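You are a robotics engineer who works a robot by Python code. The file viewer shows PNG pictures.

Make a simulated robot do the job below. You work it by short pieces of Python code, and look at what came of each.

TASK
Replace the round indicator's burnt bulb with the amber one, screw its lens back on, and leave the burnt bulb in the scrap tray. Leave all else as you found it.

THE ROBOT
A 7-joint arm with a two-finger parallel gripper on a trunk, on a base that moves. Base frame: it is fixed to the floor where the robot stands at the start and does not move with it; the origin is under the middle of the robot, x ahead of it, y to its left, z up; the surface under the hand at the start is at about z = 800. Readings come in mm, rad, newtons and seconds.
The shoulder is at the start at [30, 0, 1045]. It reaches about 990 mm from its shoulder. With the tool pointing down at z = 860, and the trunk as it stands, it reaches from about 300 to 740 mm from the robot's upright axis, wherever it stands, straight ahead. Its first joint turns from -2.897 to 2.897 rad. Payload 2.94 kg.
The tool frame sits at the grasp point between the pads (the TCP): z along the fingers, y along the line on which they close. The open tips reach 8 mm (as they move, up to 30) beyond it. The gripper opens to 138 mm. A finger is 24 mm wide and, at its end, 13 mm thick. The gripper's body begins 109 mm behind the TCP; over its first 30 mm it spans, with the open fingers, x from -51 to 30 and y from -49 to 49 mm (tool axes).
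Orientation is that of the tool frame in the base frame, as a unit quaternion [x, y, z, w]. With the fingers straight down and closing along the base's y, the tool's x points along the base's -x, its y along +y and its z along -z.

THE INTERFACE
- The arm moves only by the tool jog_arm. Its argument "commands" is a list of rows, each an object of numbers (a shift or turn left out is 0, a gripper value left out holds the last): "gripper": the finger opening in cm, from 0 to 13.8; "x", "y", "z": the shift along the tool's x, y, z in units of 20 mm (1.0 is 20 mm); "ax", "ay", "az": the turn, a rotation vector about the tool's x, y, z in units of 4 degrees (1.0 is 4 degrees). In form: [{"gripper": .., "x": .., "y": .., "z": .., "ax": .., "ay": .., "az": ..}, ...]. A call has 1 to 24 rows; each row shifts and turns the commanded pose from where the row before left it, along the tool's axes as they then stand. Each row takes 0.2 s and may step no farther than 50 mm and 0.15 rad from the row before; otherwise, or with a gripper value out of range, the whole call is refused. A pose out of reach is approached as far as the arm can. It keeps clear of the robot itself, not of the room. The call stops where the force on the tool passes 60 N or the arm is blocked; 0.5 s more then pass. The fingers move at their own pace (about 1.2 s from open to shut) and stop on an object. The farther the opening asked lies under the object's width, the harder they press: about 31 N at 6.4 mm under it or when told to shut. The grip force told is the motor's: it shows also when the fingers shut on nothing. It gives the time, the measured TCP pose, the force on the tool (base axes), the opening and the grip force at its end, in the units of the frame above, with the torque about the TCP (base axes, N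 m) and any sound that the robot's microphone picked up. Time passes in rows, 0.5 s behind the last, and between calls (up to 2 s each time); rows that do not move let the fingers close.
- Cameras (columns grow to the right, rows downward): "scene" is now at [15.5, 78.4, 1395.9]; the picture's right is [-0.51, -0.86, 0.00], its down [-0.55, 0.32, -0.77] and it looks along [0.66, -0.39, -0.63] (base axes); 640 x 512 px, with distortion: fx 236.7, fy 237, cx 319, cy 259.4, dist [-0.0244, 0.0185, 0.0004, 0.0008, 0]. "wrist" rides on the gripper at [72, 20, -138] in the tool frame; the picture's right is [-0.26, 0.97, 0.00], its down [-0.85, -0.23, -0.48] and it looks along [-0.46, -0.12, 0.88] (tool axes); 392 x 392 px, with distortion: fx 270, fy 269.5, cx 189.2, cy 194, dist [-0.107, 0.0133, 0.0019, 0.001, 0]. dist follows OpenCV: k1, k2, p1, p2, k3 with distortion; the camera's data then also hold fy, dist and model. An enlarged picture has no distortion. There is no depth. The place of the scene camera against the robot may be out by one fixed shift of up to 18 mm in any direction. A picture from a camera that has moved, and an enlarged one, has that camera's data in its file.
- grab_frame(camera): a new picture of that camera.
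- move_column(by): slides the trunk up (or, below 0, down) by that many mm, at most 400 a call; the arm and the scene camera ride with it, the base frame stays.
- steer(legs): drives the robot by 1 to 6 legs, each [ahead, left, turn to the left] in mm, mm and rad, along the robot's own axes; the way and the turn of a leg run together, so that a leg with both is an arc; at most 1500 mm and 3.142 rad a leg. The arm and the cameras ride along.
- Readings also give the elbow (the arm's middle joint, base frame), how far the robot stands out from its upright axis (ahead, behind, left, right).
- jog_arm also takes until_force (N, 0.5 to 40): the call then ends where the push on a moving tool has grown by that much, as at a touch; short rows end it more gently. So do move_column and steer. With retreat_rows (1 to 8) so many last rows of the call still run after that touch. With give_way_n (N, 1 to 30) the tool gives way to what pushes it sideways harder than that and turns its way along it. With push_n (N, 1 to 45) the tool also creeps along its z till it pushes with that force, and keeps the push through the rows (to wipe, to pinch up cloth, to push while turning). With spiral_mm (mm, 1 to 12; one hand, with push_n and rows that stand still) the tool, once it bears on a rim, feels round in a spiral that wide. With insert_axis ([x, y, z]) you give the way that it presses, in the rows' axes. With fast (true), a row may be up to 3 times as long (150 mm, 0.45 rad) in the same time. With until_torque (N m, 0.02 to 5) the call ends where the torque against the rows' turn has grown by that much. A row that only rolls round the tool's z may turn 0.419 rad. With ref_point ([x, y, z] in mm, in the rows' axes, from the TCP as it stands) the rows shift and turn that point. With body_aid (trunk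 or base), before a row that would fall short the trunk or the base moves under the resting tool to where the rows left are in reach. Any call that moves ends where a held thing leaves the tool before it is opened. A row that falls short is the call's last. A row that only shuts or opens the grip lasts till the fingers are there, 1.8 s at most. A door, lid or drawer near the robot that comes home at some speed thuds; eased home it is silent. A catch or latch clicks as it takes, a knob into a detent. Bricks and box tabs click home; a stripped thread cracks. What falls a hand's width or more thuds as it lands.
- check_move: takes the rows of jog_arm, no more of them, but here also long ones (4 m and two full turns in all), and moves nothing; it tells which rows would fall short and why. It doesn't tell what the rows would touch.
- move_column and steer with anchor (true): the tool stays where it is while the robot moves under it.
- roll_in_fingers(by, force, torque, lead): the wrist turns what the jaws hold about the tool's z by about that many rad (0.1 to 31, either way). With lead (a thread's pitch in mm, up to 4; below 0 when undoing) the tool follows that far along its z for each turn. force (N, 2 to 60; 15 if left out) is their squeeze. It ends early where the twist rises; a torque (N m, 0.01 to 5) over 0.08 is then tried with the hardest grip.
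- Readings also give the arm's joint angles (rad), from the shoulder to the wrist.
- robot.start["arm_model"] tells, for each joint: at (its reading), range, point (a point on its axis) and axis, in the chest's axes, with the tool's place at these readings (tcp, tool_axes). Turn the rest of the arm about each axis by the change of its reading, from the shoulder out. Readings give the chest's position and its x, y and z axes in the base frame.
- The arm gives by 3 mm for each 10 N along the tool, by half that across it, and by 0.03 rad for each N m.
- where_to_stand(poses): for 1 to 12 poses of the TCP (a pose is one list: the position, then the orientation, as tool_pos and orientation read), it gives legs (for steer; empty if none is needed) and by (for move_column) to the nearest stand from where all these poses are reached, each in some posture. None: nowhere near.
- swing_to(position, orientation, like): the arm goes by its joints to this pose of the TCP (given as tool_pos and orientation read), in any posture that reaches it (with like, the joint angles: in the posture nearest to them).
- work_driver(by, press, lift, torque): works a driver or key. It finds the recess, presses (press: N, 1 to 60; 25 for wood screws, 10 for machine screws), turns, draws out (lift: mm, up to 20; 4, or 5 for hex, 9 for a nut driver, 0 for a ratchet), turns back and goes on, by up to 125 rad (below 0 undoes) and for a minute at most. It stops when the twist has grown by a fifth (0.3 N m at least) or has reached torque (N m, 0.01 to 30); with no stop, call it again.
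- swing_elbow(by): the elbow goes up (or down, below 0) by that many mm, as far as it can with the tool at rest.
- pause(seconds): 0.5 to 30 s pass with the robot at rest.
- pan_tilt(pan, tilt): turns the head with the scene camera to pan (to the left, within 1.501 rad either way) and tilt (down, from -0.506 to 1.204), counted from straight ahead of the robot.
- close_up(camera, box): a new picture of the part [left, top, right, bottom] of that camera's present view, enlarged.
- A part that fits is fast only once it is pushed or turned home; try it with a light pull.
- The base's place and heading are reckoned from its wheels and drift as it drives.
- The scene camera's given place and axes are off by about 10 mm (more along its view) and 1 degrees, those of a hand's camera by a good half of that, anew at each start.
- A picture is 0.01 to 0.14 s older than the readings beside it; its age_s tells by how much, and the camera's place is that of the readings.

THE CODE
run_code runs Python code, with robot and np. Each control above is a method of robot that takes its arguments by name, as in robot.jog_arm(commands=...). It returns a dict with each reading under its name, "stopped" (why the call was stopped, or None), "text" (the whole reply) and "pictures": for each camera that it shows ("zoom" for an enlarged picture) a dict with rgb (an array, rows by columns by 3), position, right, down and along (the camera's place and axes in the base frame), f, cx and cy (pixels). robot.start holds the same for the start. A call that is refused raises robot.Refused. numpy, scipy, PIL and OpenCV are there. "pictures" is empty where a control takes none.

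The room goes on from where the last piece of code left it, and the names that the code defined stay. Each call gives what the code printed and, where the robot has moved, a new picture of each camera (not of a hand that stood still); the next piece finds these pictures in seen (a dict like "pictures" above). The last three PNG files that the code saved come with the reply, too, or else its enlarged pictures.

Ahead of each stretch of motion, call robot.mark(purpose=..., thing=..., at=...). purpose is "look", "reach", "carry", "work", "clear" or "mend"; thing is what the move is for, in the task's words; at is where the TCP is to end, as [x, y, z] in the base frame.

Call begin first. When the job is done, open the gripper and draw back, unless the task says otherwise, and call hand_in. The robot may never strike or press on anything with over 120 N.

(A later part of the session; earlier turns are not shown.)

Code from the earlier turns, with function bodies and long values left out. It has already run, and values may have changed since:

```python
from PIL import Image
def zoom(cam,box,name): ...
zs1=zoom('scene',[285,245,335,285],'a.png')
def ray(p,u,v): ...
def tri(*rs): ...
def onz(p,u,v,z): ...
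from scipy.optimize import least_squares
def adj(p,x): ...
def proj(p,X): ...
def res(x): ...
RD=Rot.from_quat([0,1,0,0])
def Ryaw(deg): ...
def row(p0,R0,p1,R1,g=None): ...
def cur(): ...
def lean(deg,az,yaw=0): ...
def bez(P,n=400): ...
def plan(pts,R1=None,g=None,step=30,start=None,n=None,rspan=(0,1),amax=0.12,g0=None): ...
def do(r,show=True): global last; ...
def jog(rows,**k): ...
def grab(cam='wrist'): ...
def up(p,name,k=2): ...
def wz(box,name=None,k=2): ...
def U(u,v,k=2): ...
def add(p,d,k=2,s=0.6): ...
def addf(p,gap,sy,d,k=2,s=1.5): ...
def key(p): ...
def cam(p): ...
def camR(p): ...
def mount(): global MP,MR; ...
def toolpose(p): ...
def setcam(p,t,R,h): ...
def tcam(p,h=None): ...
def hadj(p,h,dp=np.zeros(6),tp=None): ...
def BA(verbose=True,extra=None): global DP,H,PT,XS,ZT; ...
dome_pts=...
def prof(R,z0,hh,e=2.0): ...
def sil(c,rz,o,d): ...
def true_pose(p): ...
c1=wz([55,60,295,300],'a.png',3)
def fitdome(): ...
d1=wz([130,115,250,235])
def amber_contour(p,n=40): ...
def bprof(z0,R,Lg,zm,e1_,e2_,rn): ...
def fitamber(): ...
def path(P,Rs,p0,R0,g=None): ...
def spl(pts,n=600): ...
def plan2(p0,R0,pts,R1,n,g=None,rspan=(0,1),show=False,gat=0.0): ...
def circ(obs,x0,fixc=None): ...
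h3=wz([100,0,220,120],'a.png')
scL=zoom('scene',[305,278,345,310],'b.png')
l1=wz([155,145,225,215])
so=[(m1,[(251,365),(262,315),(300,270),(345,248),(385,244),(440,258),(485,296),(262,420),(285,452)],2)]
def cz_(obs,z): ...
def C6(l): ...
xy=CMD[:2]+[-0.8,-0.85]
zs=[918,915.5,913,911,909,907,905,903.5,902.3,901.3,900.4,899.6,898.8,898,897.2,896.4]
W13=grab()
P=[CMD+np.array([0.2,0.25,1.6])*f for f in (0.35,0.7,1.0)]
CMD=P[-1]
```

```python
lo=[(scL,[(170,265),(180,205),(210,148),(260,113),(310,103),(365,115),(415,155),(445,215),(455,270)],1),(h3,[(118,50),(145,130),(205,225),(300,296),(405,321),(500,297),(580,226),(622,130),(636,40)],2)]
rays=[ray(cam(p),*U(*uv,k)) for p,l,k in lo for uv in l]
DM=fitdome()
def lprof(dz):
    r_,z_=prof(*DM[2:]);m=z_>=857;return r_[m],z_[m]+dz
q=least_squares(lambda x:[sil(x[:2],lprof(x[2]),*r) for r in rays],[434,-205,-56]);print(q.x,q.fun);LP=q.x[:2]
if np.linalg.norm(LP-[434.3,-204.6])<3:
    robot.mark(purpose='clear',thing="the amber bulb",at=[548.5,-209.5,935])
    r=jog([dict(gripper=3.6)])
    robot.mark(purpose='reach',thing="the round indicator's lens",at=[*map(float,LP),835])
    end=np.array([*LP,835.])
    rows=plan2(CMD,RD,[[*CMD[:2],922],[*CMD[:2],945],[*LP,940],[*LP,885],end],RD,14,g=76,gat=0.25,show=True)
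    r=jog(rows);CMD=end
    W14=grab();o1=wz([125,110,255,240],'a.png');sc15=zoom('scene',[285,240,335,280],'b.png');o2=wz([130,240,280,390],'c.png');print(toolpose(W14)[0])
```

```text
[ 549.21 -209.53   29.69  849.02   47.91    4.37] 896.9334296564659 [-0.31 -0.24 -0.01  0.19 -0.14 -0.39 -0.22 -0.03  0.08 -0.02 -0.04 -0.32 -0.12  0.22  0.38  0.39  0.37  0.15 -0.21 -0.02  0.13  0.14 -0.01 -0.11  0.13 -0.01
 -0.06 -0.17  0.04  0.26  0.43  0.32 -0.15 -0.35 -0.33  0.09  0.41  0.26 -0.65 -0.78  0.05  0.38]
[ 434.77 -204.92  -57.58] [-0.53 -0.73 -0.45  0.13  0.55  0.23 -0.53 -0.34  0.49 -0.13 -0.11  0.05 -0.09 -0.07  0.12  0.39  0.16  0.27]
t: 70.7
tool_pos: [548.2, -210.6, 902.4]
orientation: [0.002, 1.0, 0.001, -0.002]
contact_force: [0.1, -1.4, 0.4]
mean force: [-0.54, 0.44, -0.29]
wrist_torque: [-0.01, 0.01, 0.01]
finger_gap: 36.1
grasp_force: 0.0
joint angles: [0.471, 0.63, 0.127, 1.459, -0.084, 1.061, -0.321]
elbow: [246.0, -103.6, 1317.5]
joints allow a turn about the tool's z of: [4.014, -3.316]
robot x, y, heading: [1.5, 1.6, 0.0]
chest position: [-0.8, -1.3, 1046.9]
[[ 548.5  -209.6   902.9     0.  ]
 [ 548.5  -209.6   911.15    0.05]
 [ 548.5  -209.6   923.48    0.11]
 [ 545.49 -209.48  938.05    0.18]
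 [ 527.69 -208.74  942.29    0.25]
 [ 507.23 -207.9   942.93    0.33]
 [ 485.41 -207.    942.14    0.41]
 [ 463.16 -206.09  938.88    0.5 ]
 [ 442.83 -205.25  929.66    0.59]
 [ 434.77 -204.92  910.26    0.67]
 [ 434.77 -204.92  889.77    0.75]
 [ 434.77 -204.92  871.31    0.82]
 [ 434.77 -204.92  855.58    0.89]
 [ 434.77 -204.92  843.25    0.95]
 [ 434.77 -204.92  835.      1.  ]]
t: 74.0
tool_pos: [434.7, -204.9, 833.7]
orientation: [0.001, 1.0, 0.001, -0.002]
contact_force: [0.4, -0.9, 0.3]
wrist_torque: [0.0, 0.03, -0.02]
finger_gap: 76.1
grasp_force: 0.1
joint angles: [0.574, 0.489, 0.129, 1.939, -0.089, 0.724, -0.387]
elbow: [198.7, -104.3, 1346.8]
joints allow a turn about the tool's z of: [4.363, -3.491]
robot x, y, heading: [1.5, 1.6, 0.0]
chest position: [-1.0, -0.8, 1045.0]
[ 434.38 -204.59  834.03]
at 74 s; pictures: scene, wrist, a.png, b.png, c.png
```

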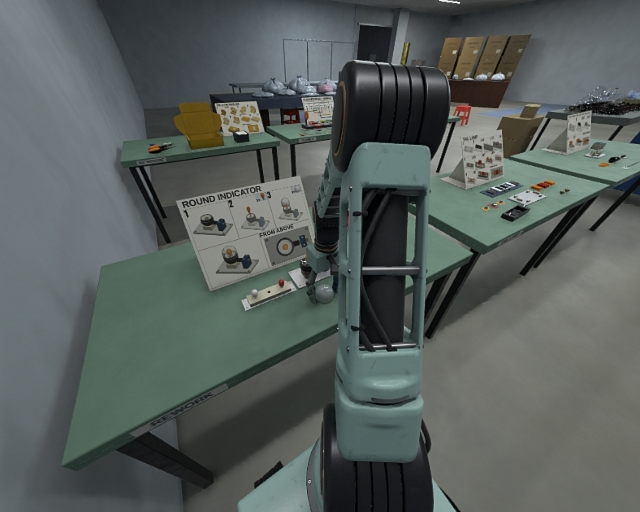

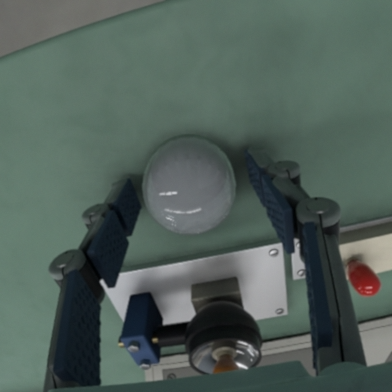

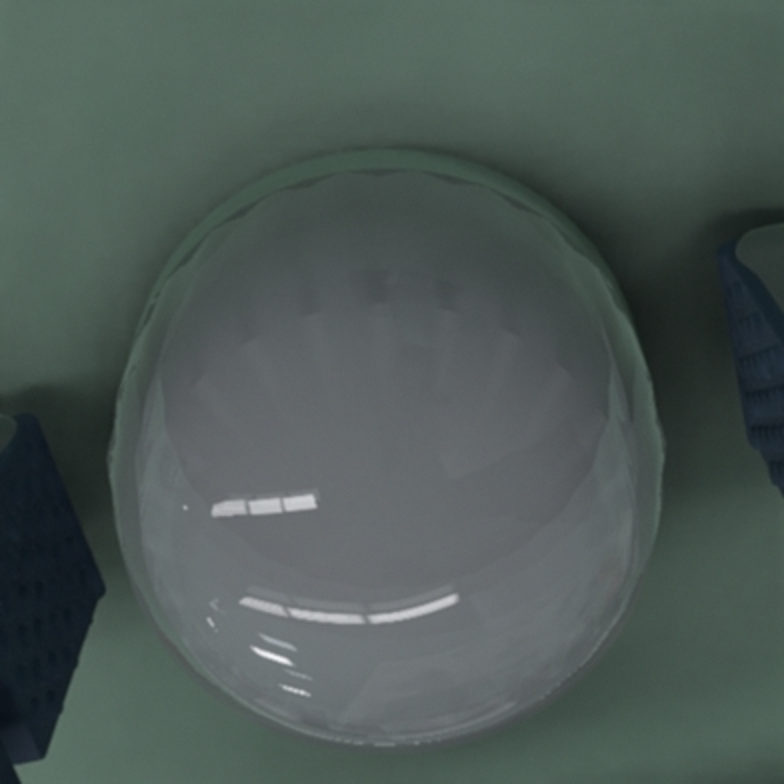

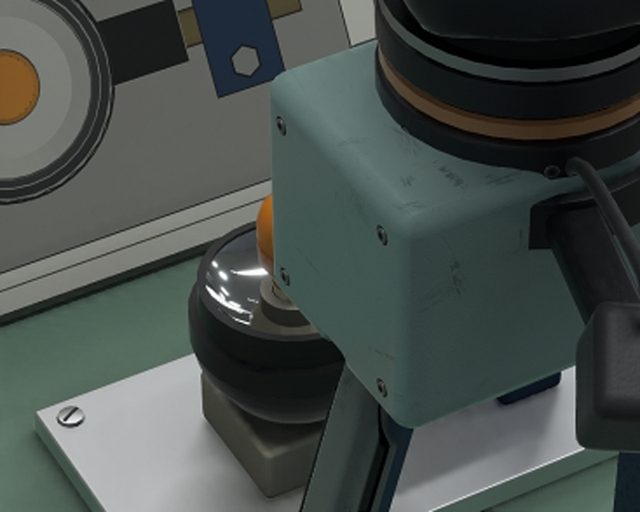

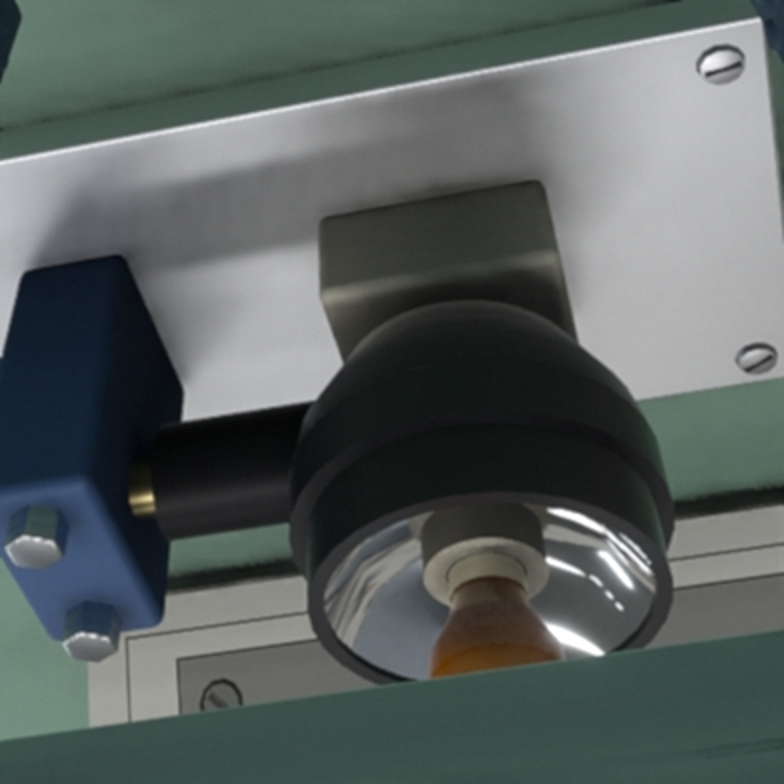

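```python
t14,R14=toolpose(W14)
rays=[ray(cam(o1),*U(*uv)) for uv in [(107,460),(125,570),(180,662),(280,729),(390,748),(500,726),(590,662),(648,565),(665,455),(140,320),(630,310)]]
q=least_squares(lambda x:[sil(x[:2],lprof(-56.6),*r) for r in rays],[434,-205]);off=q.x-(t14+R14.apply([0,0,20]))[:2];print(q.x,off,q.fun)
tgt=CMD+[*np.clip(off,-1.2,1.2),0]
r=jog([row(CMD,RD,tgt,RD,66),dict(gripper=5.4),dict()]);CMD=tgt
if 57<r['finger_gap']<61:
    robot.mark(purpose='carry',thing="the round indicator's lens",at=[549,-209.2,898])
    AXL=np.array([549.0,-209.2]);end=np.array([*AXL,904.])
    rows=plan2(CMD,RD,[[*CMD[:2],885],[CMD[0]+5,CMD[1],948],[*AXL,948],[*AXL,925],end],RD,15,show=True)
    r=jog(rows);CMD=end
    W15=grab();p1=wz([125,110,255,240],'a.png');sc16=zoom('scene',[280,240,345,292],'b.png');p2=wz([55,60,295,300],'c.png',3);print(toolpose(W15)[0])
```

```text
[ 434.47 -205.54] [ 0.17 -0.99] [ 0.26  0.12  0.16  0.04 -0.09  0.06 -0.01  0.02  0.25 -0.05  0.18]
t: 74.9
tool_pos: [433.4, -205.3, 833.8]
orientation: [0.002, 1.0, 0.001, -0.002]
contact_force: [0.4, -0.9, 0.4]
mean force: [0.06, 0.05, -0.2]
wrist_torque: [0.0, -0.02, 0.01]
finger_gap: 59.1
grasp_force: 18.1
joint angles: [0.576, 0.49, 0.129, 1.936, -0.089, 0.724, -0.391]
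elbow: [197.9, -104.8, 1344.7]
joints allow a turn about the tool's z of: [4.363, -3.491]
robot x, y, heading: [1.5, 1.6, 0.0]
chest position: [-0.9, -0.8, 1045.0]
[[ 434.95 -205.91  835.      0.  ]
 [ 434.96 -205.91  842.73    0.05]
 [ 435.05 -205.91  854.14    0.1 ]
 [ 435.27 -205.91  868.66    0.16]
 [ 435.75 -205.91  885.72    0.23]
 [ 436.64 -205.91  904.74    0.3 ]
 [ 439.26 -205.95  924.95    0.38]
 [ 453.31 -206.33  940.32    0.46]
 [ 473.84 -206.94  946.61    0.54]
 [ 495.07 -207.57  948.      0.62]
 [ 515.51 -208.19  947.46    0.7 ]
 [ 534.41 -208.76  945.32    0.77]
 [ 548.86 -209.2   937.65    0.84]
 [ 549.   -209.2   923.14    0.9 ]
 [ 549.   -209.2   911.73    0.95]
 [ 549.   -209.2   904.      1.  ]]
t: 78.3
tool_pos: [546.9, -208.3, 901.3]
orientation: [0.001, 1.0, 0.001, -0.002]
contact_force: [0.2, -0.1, 0.4]
wrist_torque: [-0.02, 0.01, 0.0]
finger_gap: 59.1
grasp_force: 17.9
joint angles: [0.476, 0.627, 0.136, 1.468, -0.089, 1.058, -0.318]
elbow: [244.4, -107.7, 1313.2]
joints allow a turn about the tool's z of: [4.014, -3.316]
robot x, y, heading: [1.5, 1.6, 0.0]
chest position: [-0.8, -0.8, 1045.0]
[ 546.62 -208.69  901.15]
at 78 s; pictures: scene, wrist, a.png, b.png, c.png
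```

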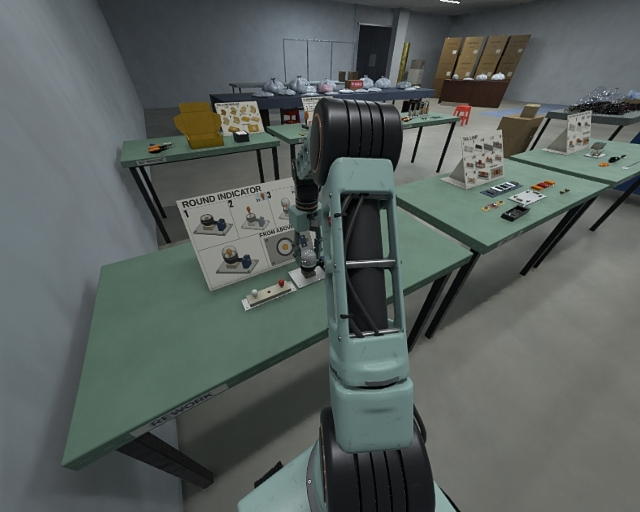

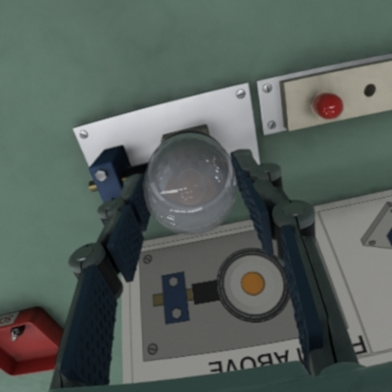

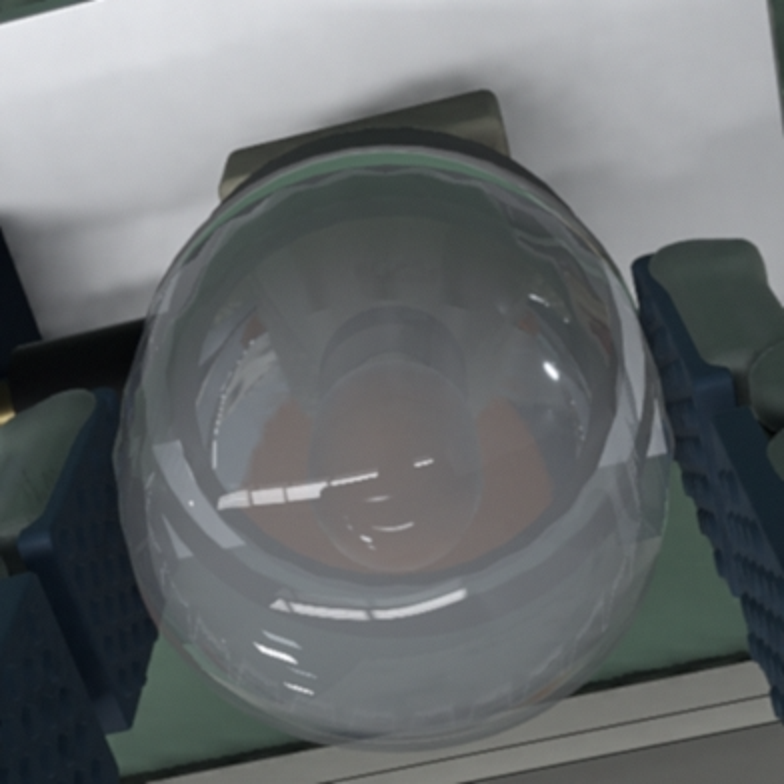

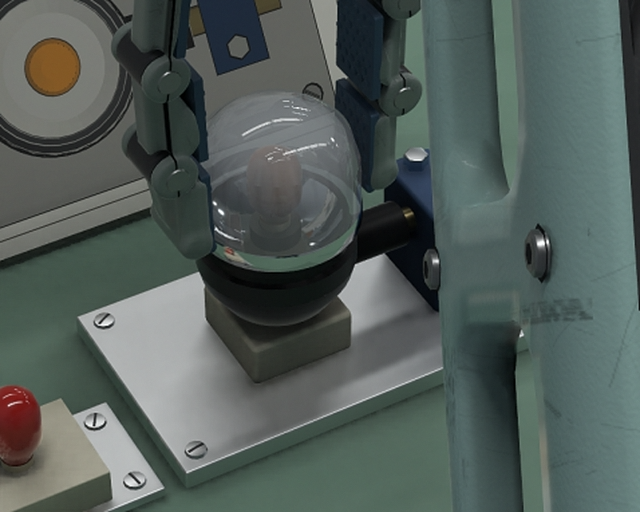

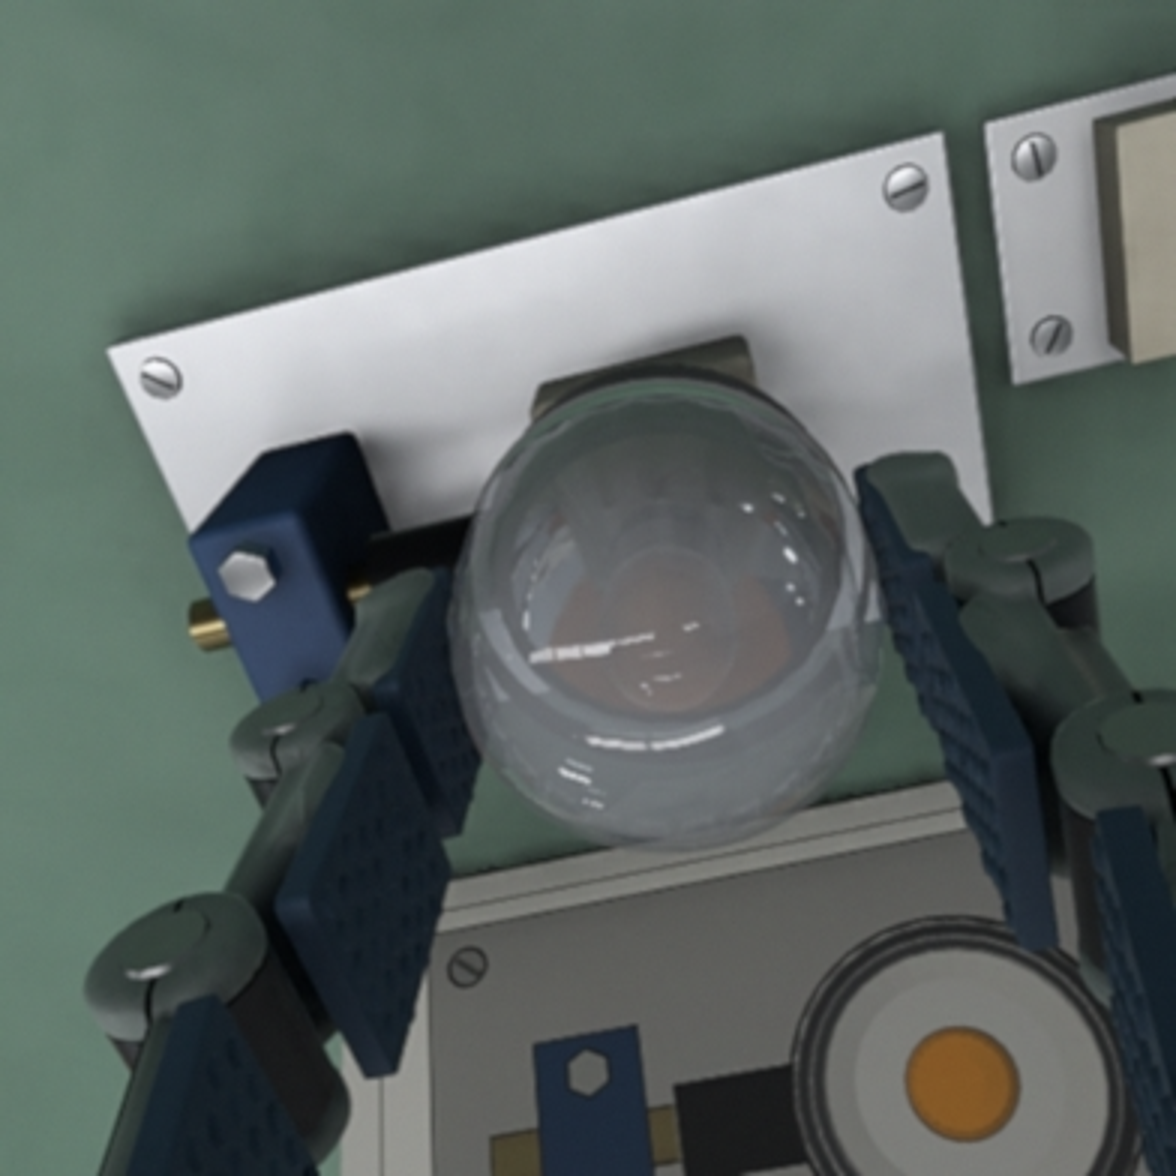

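```python
add(p2,{'s_nl':(906,187),'s_nr':(160,378),'bolt_near':(247,576),'r2':(1034,156),'r1':(1051,335),'c_nr':(106,349),'c_nl':(942,131)},3,0.5)
add(o2,{'s_nl':(721,65),'s_fl':(757,360),'bolt_near':(33,552),'bolt_far':(89,647)},2,0.7)
s=BA(verbose=False);t15,R15=true_pose(W15);print(t15,np.degrees((R15*RD.inv()).as_rotvec()))
DM=fitdome()
rw=[ray(cam(p1),*U(*uv)) for uv in [(113,460),(130,570),(185,664),(285,732),(395,751),(505,728),(595,664),(653,567),(671,455),(146,320),(636,310)]]
cs=cam(sc16);sh=np.mean([np.array(uv)-proj(cs,PT[n]) for n,uv in {'s_fl':(104,320.5),'s_nl':(195.5,449.5)}.items()],0);print(sh)
rs=[ray(cs,*(np.array(uv)-sh)) for uv in [(222,113),(250,96),(282,91),(315,98),(340,117),(358,155),(363,200)]]
q=least_squares(lambda x:[sil(x[:2],lprof(x[2]),*r) for r in rw+rs],[549,-209,10]);print(q.x,q.fun)
for dz in (9.5,10,10.5,11):
    print(dz,least_squares(lambda x:[sil(x[:2],lprof(dz),*r) for r in rw],[549,-209]).x)
print('socket',cz_(so,862.3))
```

```text
[ 546.95 -208.74  901.21] [ 0.14  0.21 -0.26]
[ 549.15 -209.56   29.69  848.88   48.06    4.41] 896.9431887667446 [-0.3  -0.23 -0.01  0.19 -0.14 -0.39 -0.22 -0.03  0.08 -0.02 -0.03 -0.33 -0.14  0.2   0.36  0.37  0.36  0.15 -0.2  -0.01  0.14  0.14 -0.02 -0.11  0.13 -0.01
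 -0.06 -0.17  0.04  0.26  0.43  0.33 -0.14 -0.34 -0.32  0.1   0.42  0.27 -0.65 -0.78  0.04  0.37]
[0.11 0.38]
[ 547.48 -209.32    9.75] [ 0.26  0.23  0.42  0.5   0.43  0.47  0.34  0.28  0.54 -0.1   0.51 -1.5  -0.75 -0.12  0.14 -0.1  -0.06  0.28]
9.5 [ 548.16 -209.36]
10 [ 547.82 -209.27]
10.5 [ 547.48 -209.19]
11 [ 547.14 -209.1 ]
socket [ 548.86 -209.26    9.09]
at 78 s; pictures: none, as the robot has not moved
```

```python
P=[CMD+[1.5,-0.15,-d] for d in (0.4,1.4,2.4,3.4,4.4,5.4,6.4,7.4,8.4,9.4)]
r=jog(path(P,[RD]*len(P),CMD,RD),until_force=4)
W16=grab();print(toolpose(W16)[0]);sc17=zoom('scene',[285,240,335,280],'b.png');q1=wz([125,110,255,240],'a.png')
```

```text
t: 81.1
tool_pos: [549.1, -209.0, 896.3]
orientation: [0.001, 1.0, 0.001, -0.002]
contact_force: [0.8, -0.4, 0.3]
wrist_torque: [-0.02, -0.04, 0.02]
finger_gap: 59.1
grasp_force: 18.0
joint angles: [0.475, 0.639, 0.134, 1.463, -0.091, 1.051, -0.318]
elbow: [247.9, -105.5, 1314.2]
joints allow a turn about the tool's z of: [4.014, -3.316]
robot x, y, heading: [1.5, 1.6, 0.0]
chest position: [-0.9, -0.8, 1044.9]
stopped in row 10: the force on the tool changed by as much as was asked; the commanded pose now lies on the row's line, as far along as the tool got
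[ 549.4  -209.    896.03]
at 81 s; pictures: scene, wrist, b.png, a.png
```

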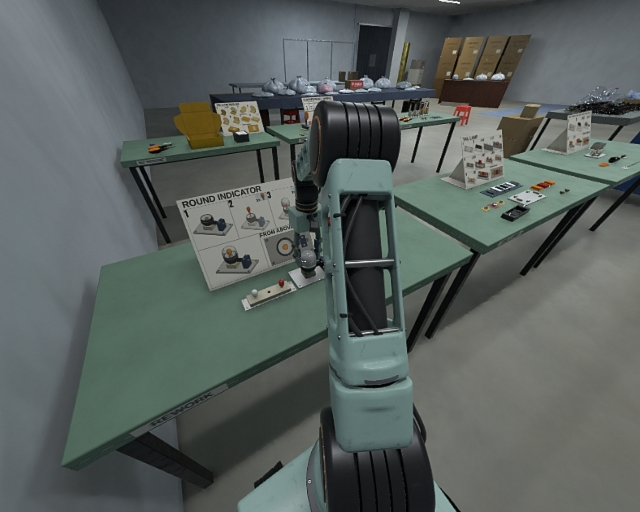

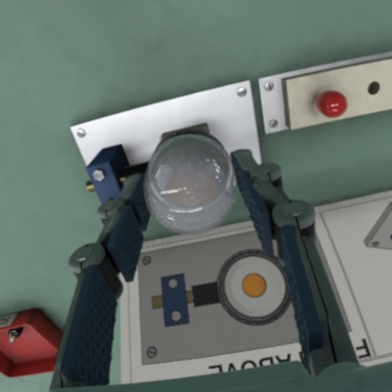

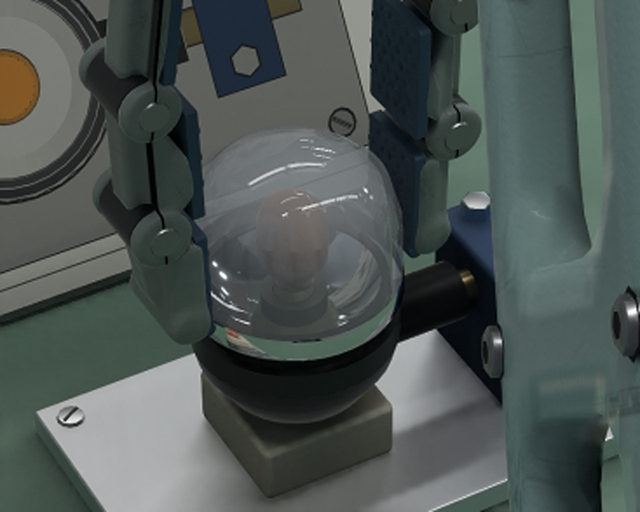

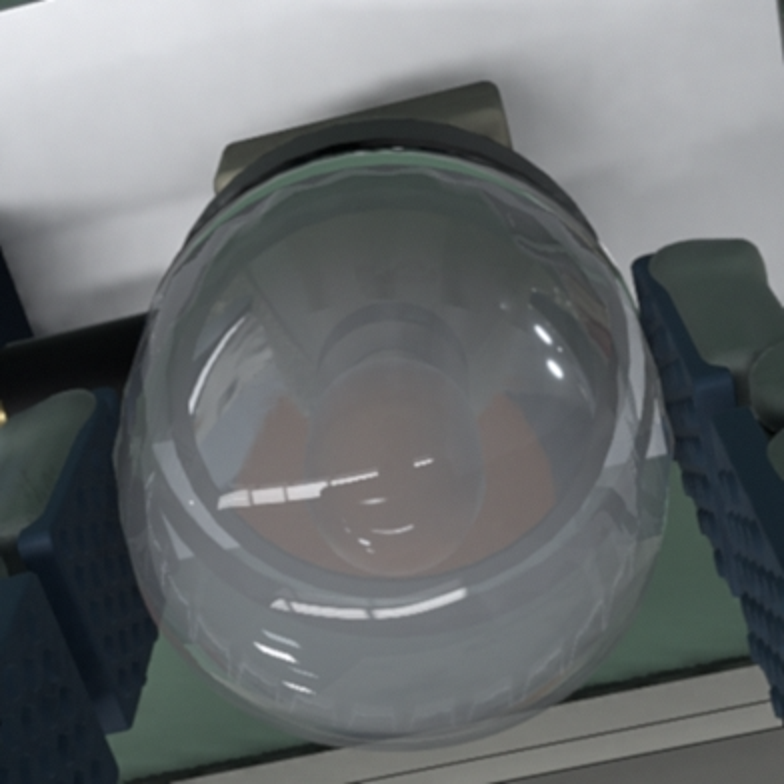

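```python
robot.mark(purpose='work',thing="the round indicator's lens",at=[549.1,-209.2,891])
r=do(robot.roll_in_fingers(by=20,force=18,torque=0.4,lead=2.2))
W17=grab();print(toolpose(W17)[0]);sc18=zoom('scene',[285,245,335,285],'b.png');up(zs1,'c.png',1);q2=wz([125,110,255,240],'a.png')
```

```text
t: 111.0
tool_pos: [549.3, -207.4, 890.8]
orientation: [0.881, 0.473, 0.001, -0.002]
contact_force: [-0.2, -0.8, 0.0]
mean force: [0.19, -0.11, 0.07]
wrist_torque: [-0.01, 0.01, -0.02]
finger_gap: 73.2
grasp_force: 0.0
joint angles: [0.101, 0.675, -0.426, 1.475, 0.304, 1.058, 1.564]
elbow: [277.3, -38.3, 1305.1]
robot x, y, heading: [1.5, 1.6, 0.0]
chest position: [-0.9, -0.8, 1045.0]
fingers rolled: 12.584
strokes: 6
stopped: the twist at the wrist rose to the torque asked for
[ 548.94 -207.57  890.57]
at 111 s; pictures: scene, wrist, b.png, c.png, a.png
```

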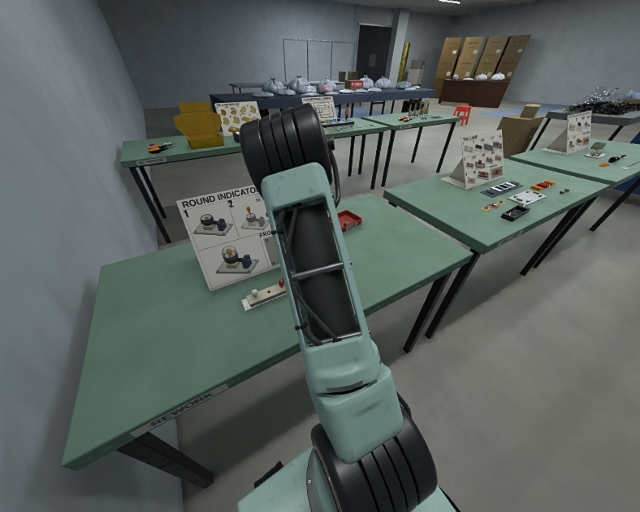

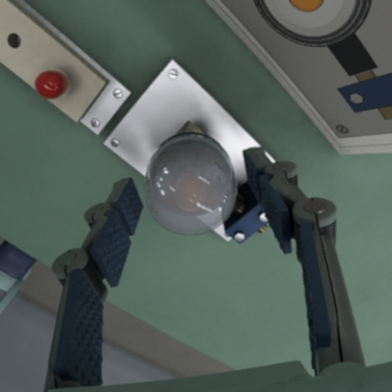

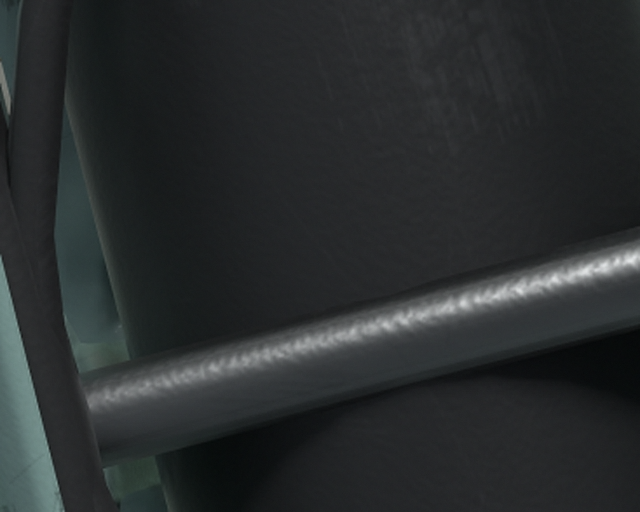

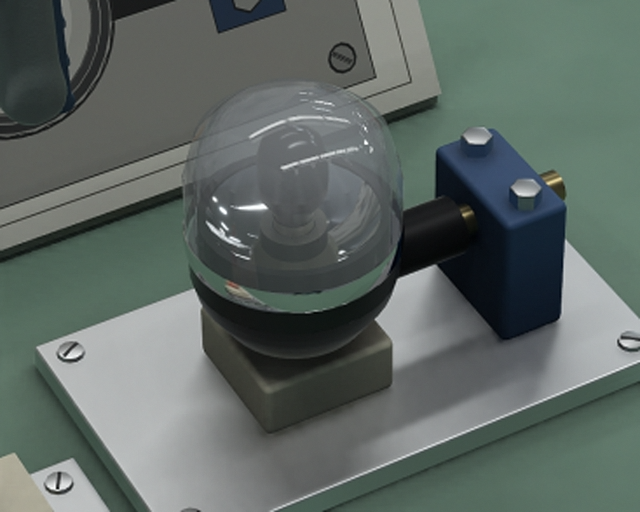

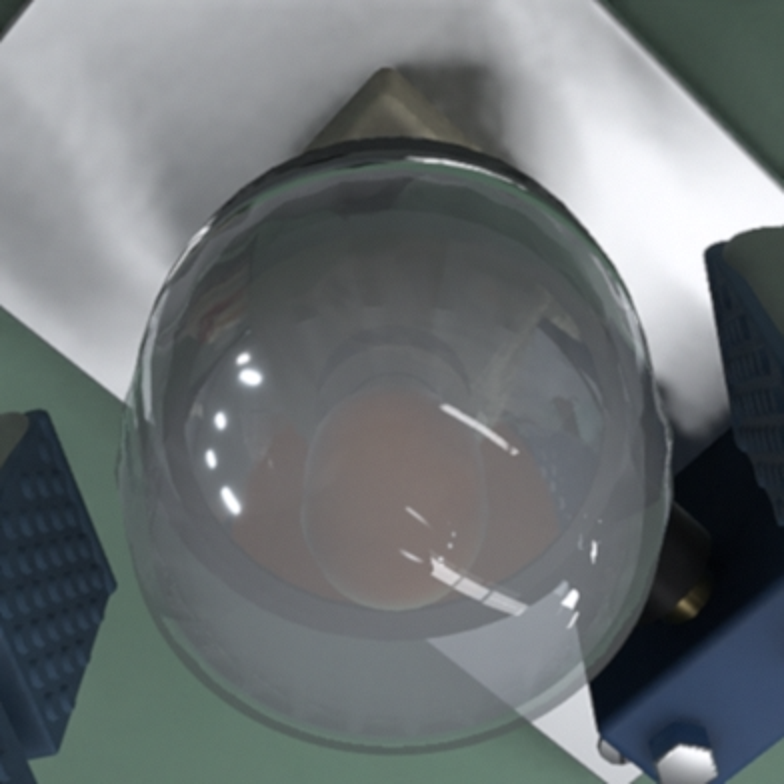

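```python
q3=wz([75,45,285,255],'a.png',3)
rw=[ray(cam(q2),*U(*uv)) for uv in [(116,470),(132,575),(186,668),(285,735),(395,755),(505,732),(595,668),(655,570),(673,460)]]
print(least_squares(lambda x:[sil(DM[:2],lprof(x[0]),*r) for r in rw],[0]).x)
for n in PT: print(n,(proj(cam(q3),PT[n])+.5)*3-.5)
sct2=zoom('scene',[325,203,370,239],'b.png')
```

```text
[0.02]
bolt_far [1052.2   974.43]
bolt_near [ 916.47 1080.72]
c_fl [558.82 114.24]
c_fr [1234.35  799.87]
c_nl [187.42 576.38]
c_nr [ 853.95 1101.53]
r1 [261.15 306.09]
r2 [139.04 466.77]
s_fl [563.68 199.75]
s_nl [251.83 577.67]
s_nr [ 855.9  1060.47]
at 111 s; pictures: a.png, b.png
```

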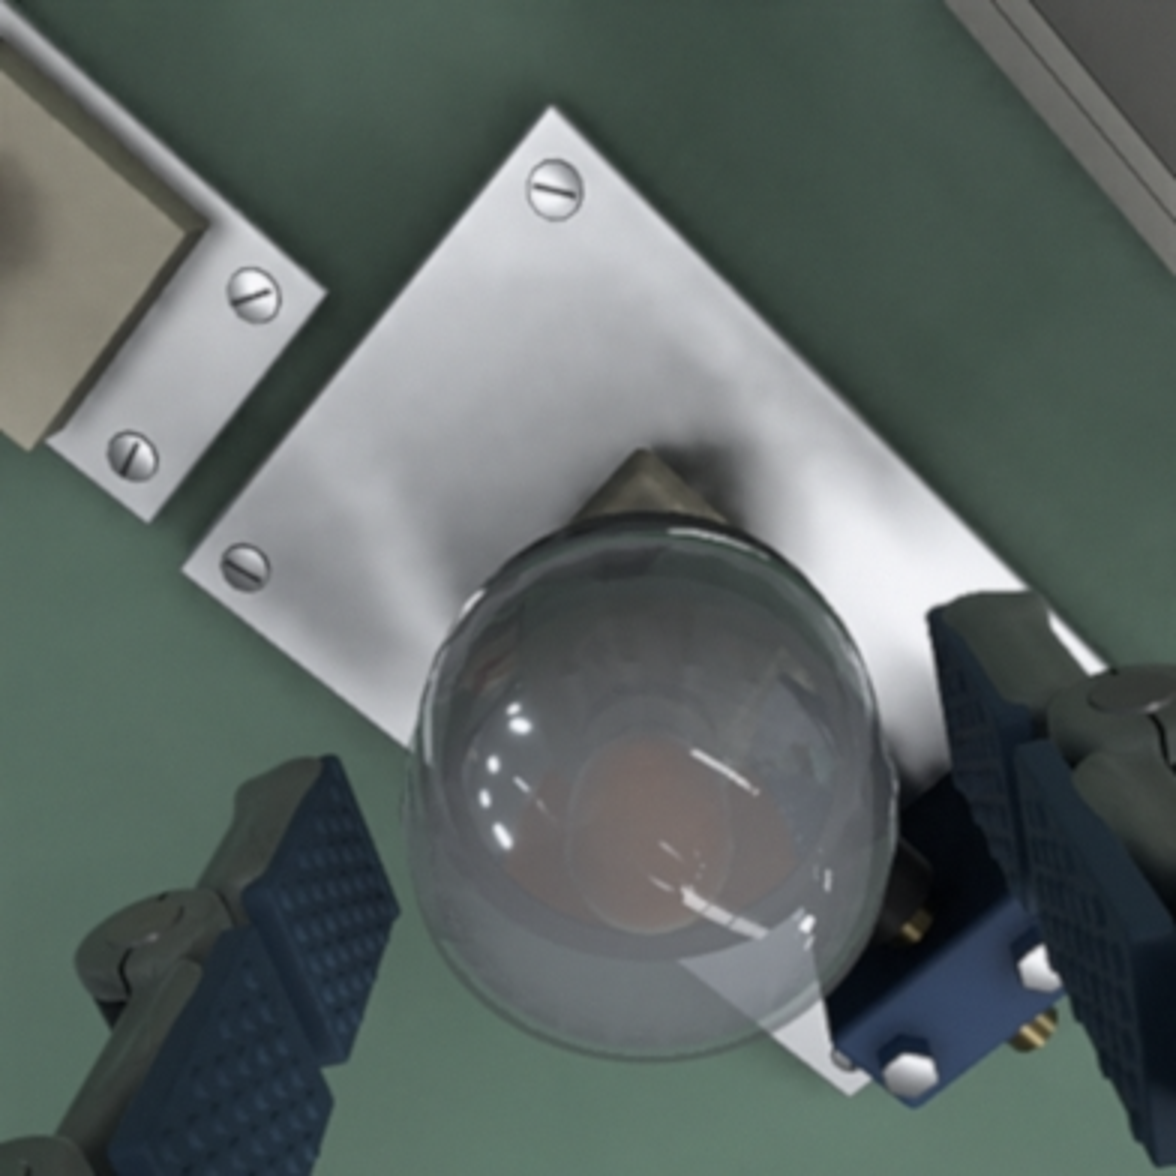

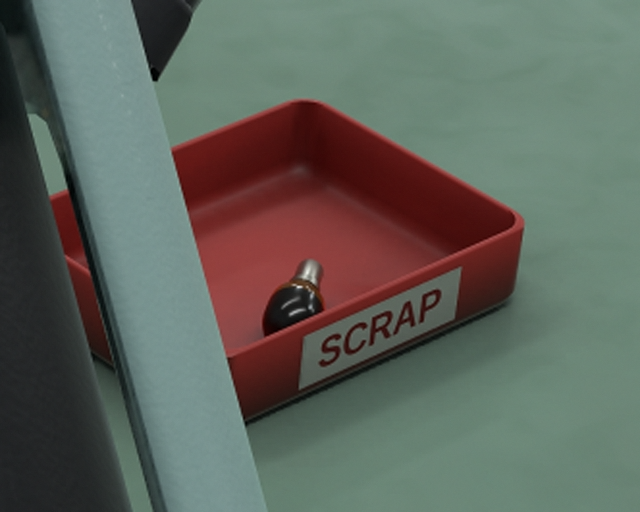

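```python
add(q3,{'c_fl':(551,104),'c_nl':(180,570),'c_nr':(850,1096),'s_fl':(555,189),'s_nl':(244,568),'r1':(253,295),'r2':(132,456),'bolt_near':(911,1074)},3,0.6)
s=BA(verbose=False);DM=fitdome();print(true_pose(W17)[0])
rw=[ray(cam(q2),*U(*uv)) for uv in [(116,470),(132,575),(186,668),(285,735),(395,755),(505,732),(595,668),(655,570),(673,460)]]
print('dz now',least_squares(lambda x:[sil(DM[:2],lprof(x[0]),*r) for r in rw],[0]).x)
r0=[ray(cam(c1),*U(*uv,3)) for uv in dome_pts[-1][1]]
print('dz before',least_squares(lambda x:[sil(DM[:2],lprof(x[0]),*r) for r in r0],[0]).x)
def g(p,box): return Image.fromarray((255*(p['rgb']/255.)**0.55).astype(np.uint8)).crop(box).resize((1000,400),Image.BICUBIC)
q4=wz([130,115,250,235])
im=Image.new('RGB',(1000,1200));im.paste(g(d1,(70,30,320,130)),(0,0));im.paste(g(q4,(70,30,320,130)),(0,400));im.paste(g(q1,(80,42,311,134)),(0,800));im.save('a.png')
```

```text
[ 549.42 -209.43   29.63  853.86   43.18    3.98] 897.0376352270044 [-0.28 -0.23  0.03  0.23 -0.14 -0.42 -0.23 -0.02  0.06 -0.04 -0.06 -0.34 -0.13  0.21  0.36  0.37  0.37  0.17 -0.2   0.    0.14  0.12 -0.03 -0.13  0.11 -0.04
 -0.08 -0.19  0.02  0.25  0.43  0.35 -0.11 -0.3  -0.29  0.11  0.43  0.27 -0.64 -0.79  0.03  0.36]
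[ 548.89 -208.69  890.59]
dz now [1.7]
dz before [-0.14]
at 111 s; pictures: a.png
```

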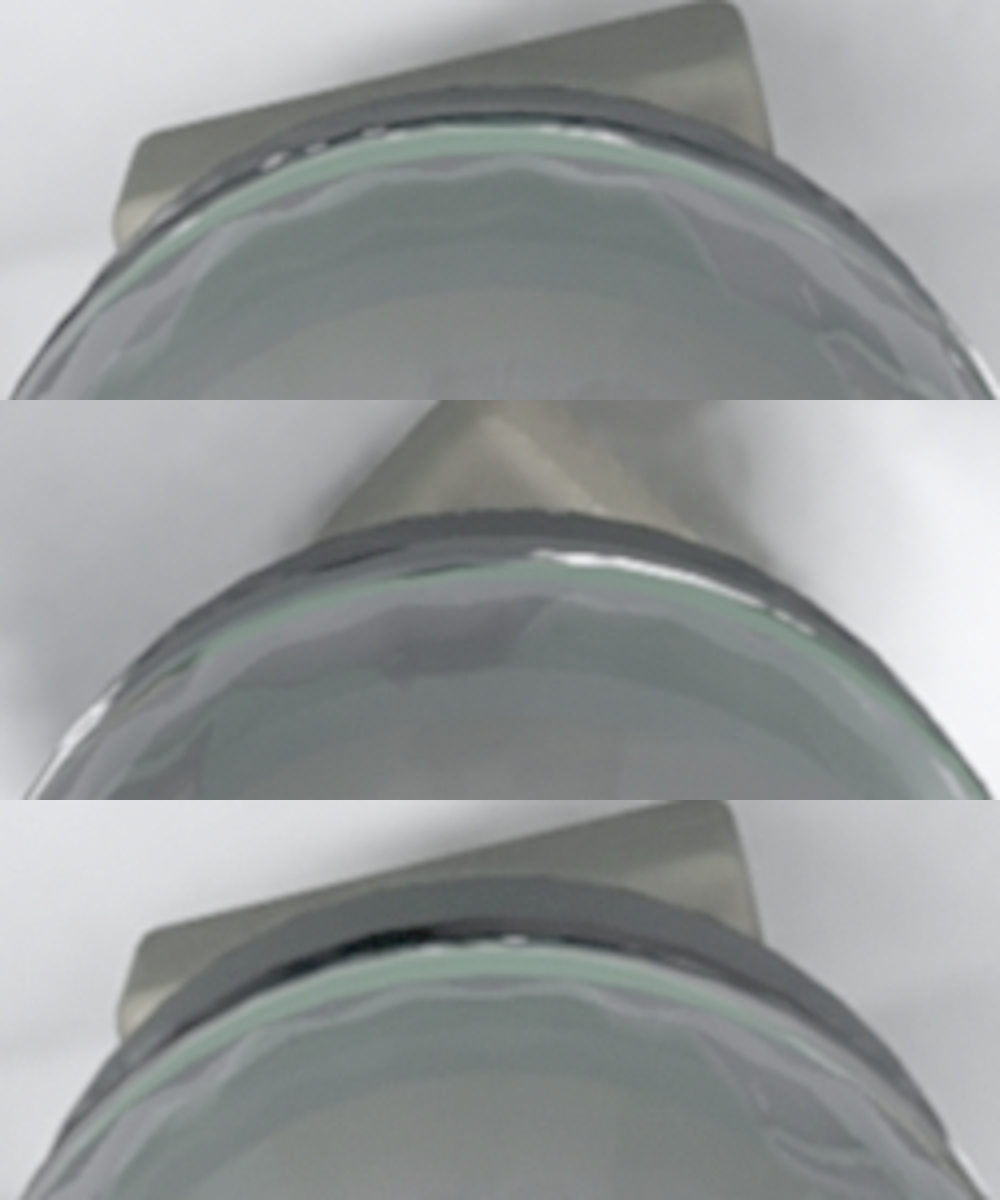

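```python
p0,R0=cur()
robot.mark(purpose='clear',thing="the round indicator's lens",at=[430,-230,1040])
rows=plan2(p0,R0,[p0+[0,0,45],p0+[0,0,95],[430,-230,1040]],Ryaw(-45),14,g=100,gat=0.4,rspan=(0.15,1.0))
print(robot.check_move(commands=rows)['text'])
r=jog(rows)
sc19=zoom('scene',[285,245,335,285],'a.png');sc20=zoom('scene',[165,165,375,333],'b.png')
```

```text
every row is in reach
t: 114.3
tool_pos: [430.8, -230.7, 1039.7]
orientation: [0.382, 0.924, 0.001, -0.001]
contact_force: [-0.1, 0.0, 0.3]
wrist_torque: [0.0, -0.01, 0.02]
finger_gap: 100.2
grasp_force: 0.0
joint angles: [0.307, 0.246, -0.262, 1.641, 0.066, 1.264, 0.204]
elbow: [142.8, -45.6, 1384.4]
joints allow a turn about the tool's z of: [3.665, -3.316]
robot x, y, heading: [1.5, 1.6, 0.0]
chest position: [-0.9, -0.9, 1045.0]
at 114 s; pictures: scene, wrist, a.png, b.png
```

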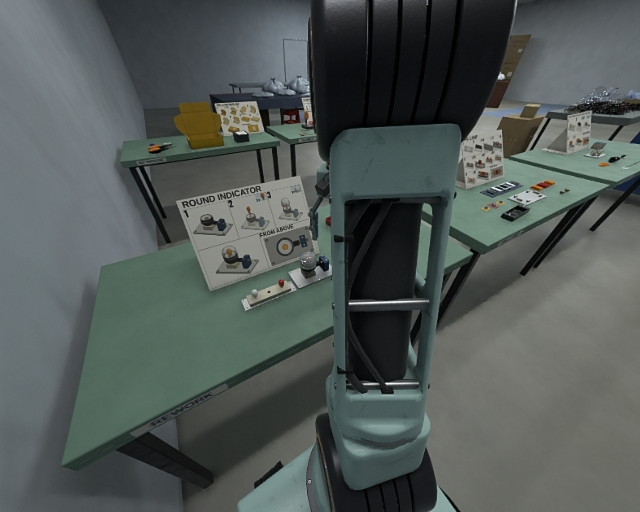

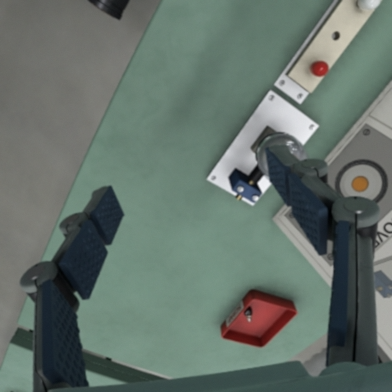

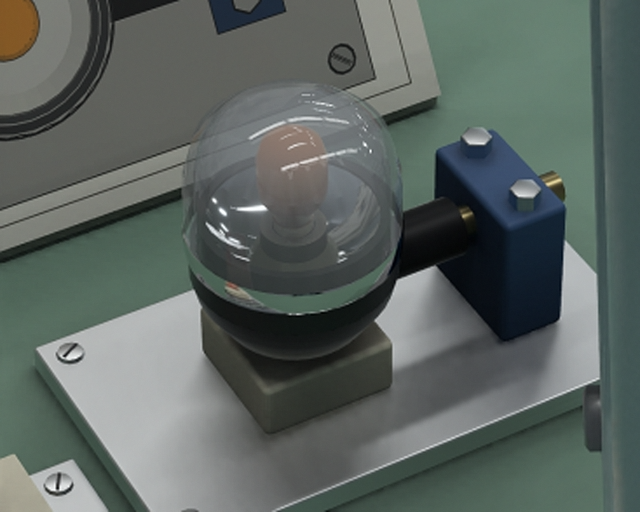

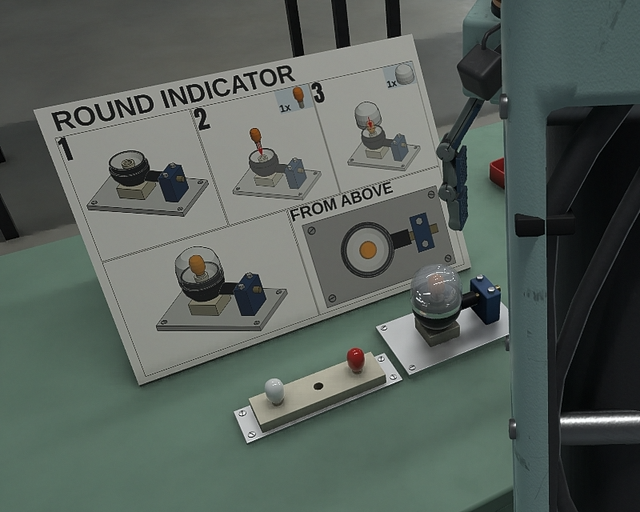

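Request:
hand_in()

```text
Handed in.
```

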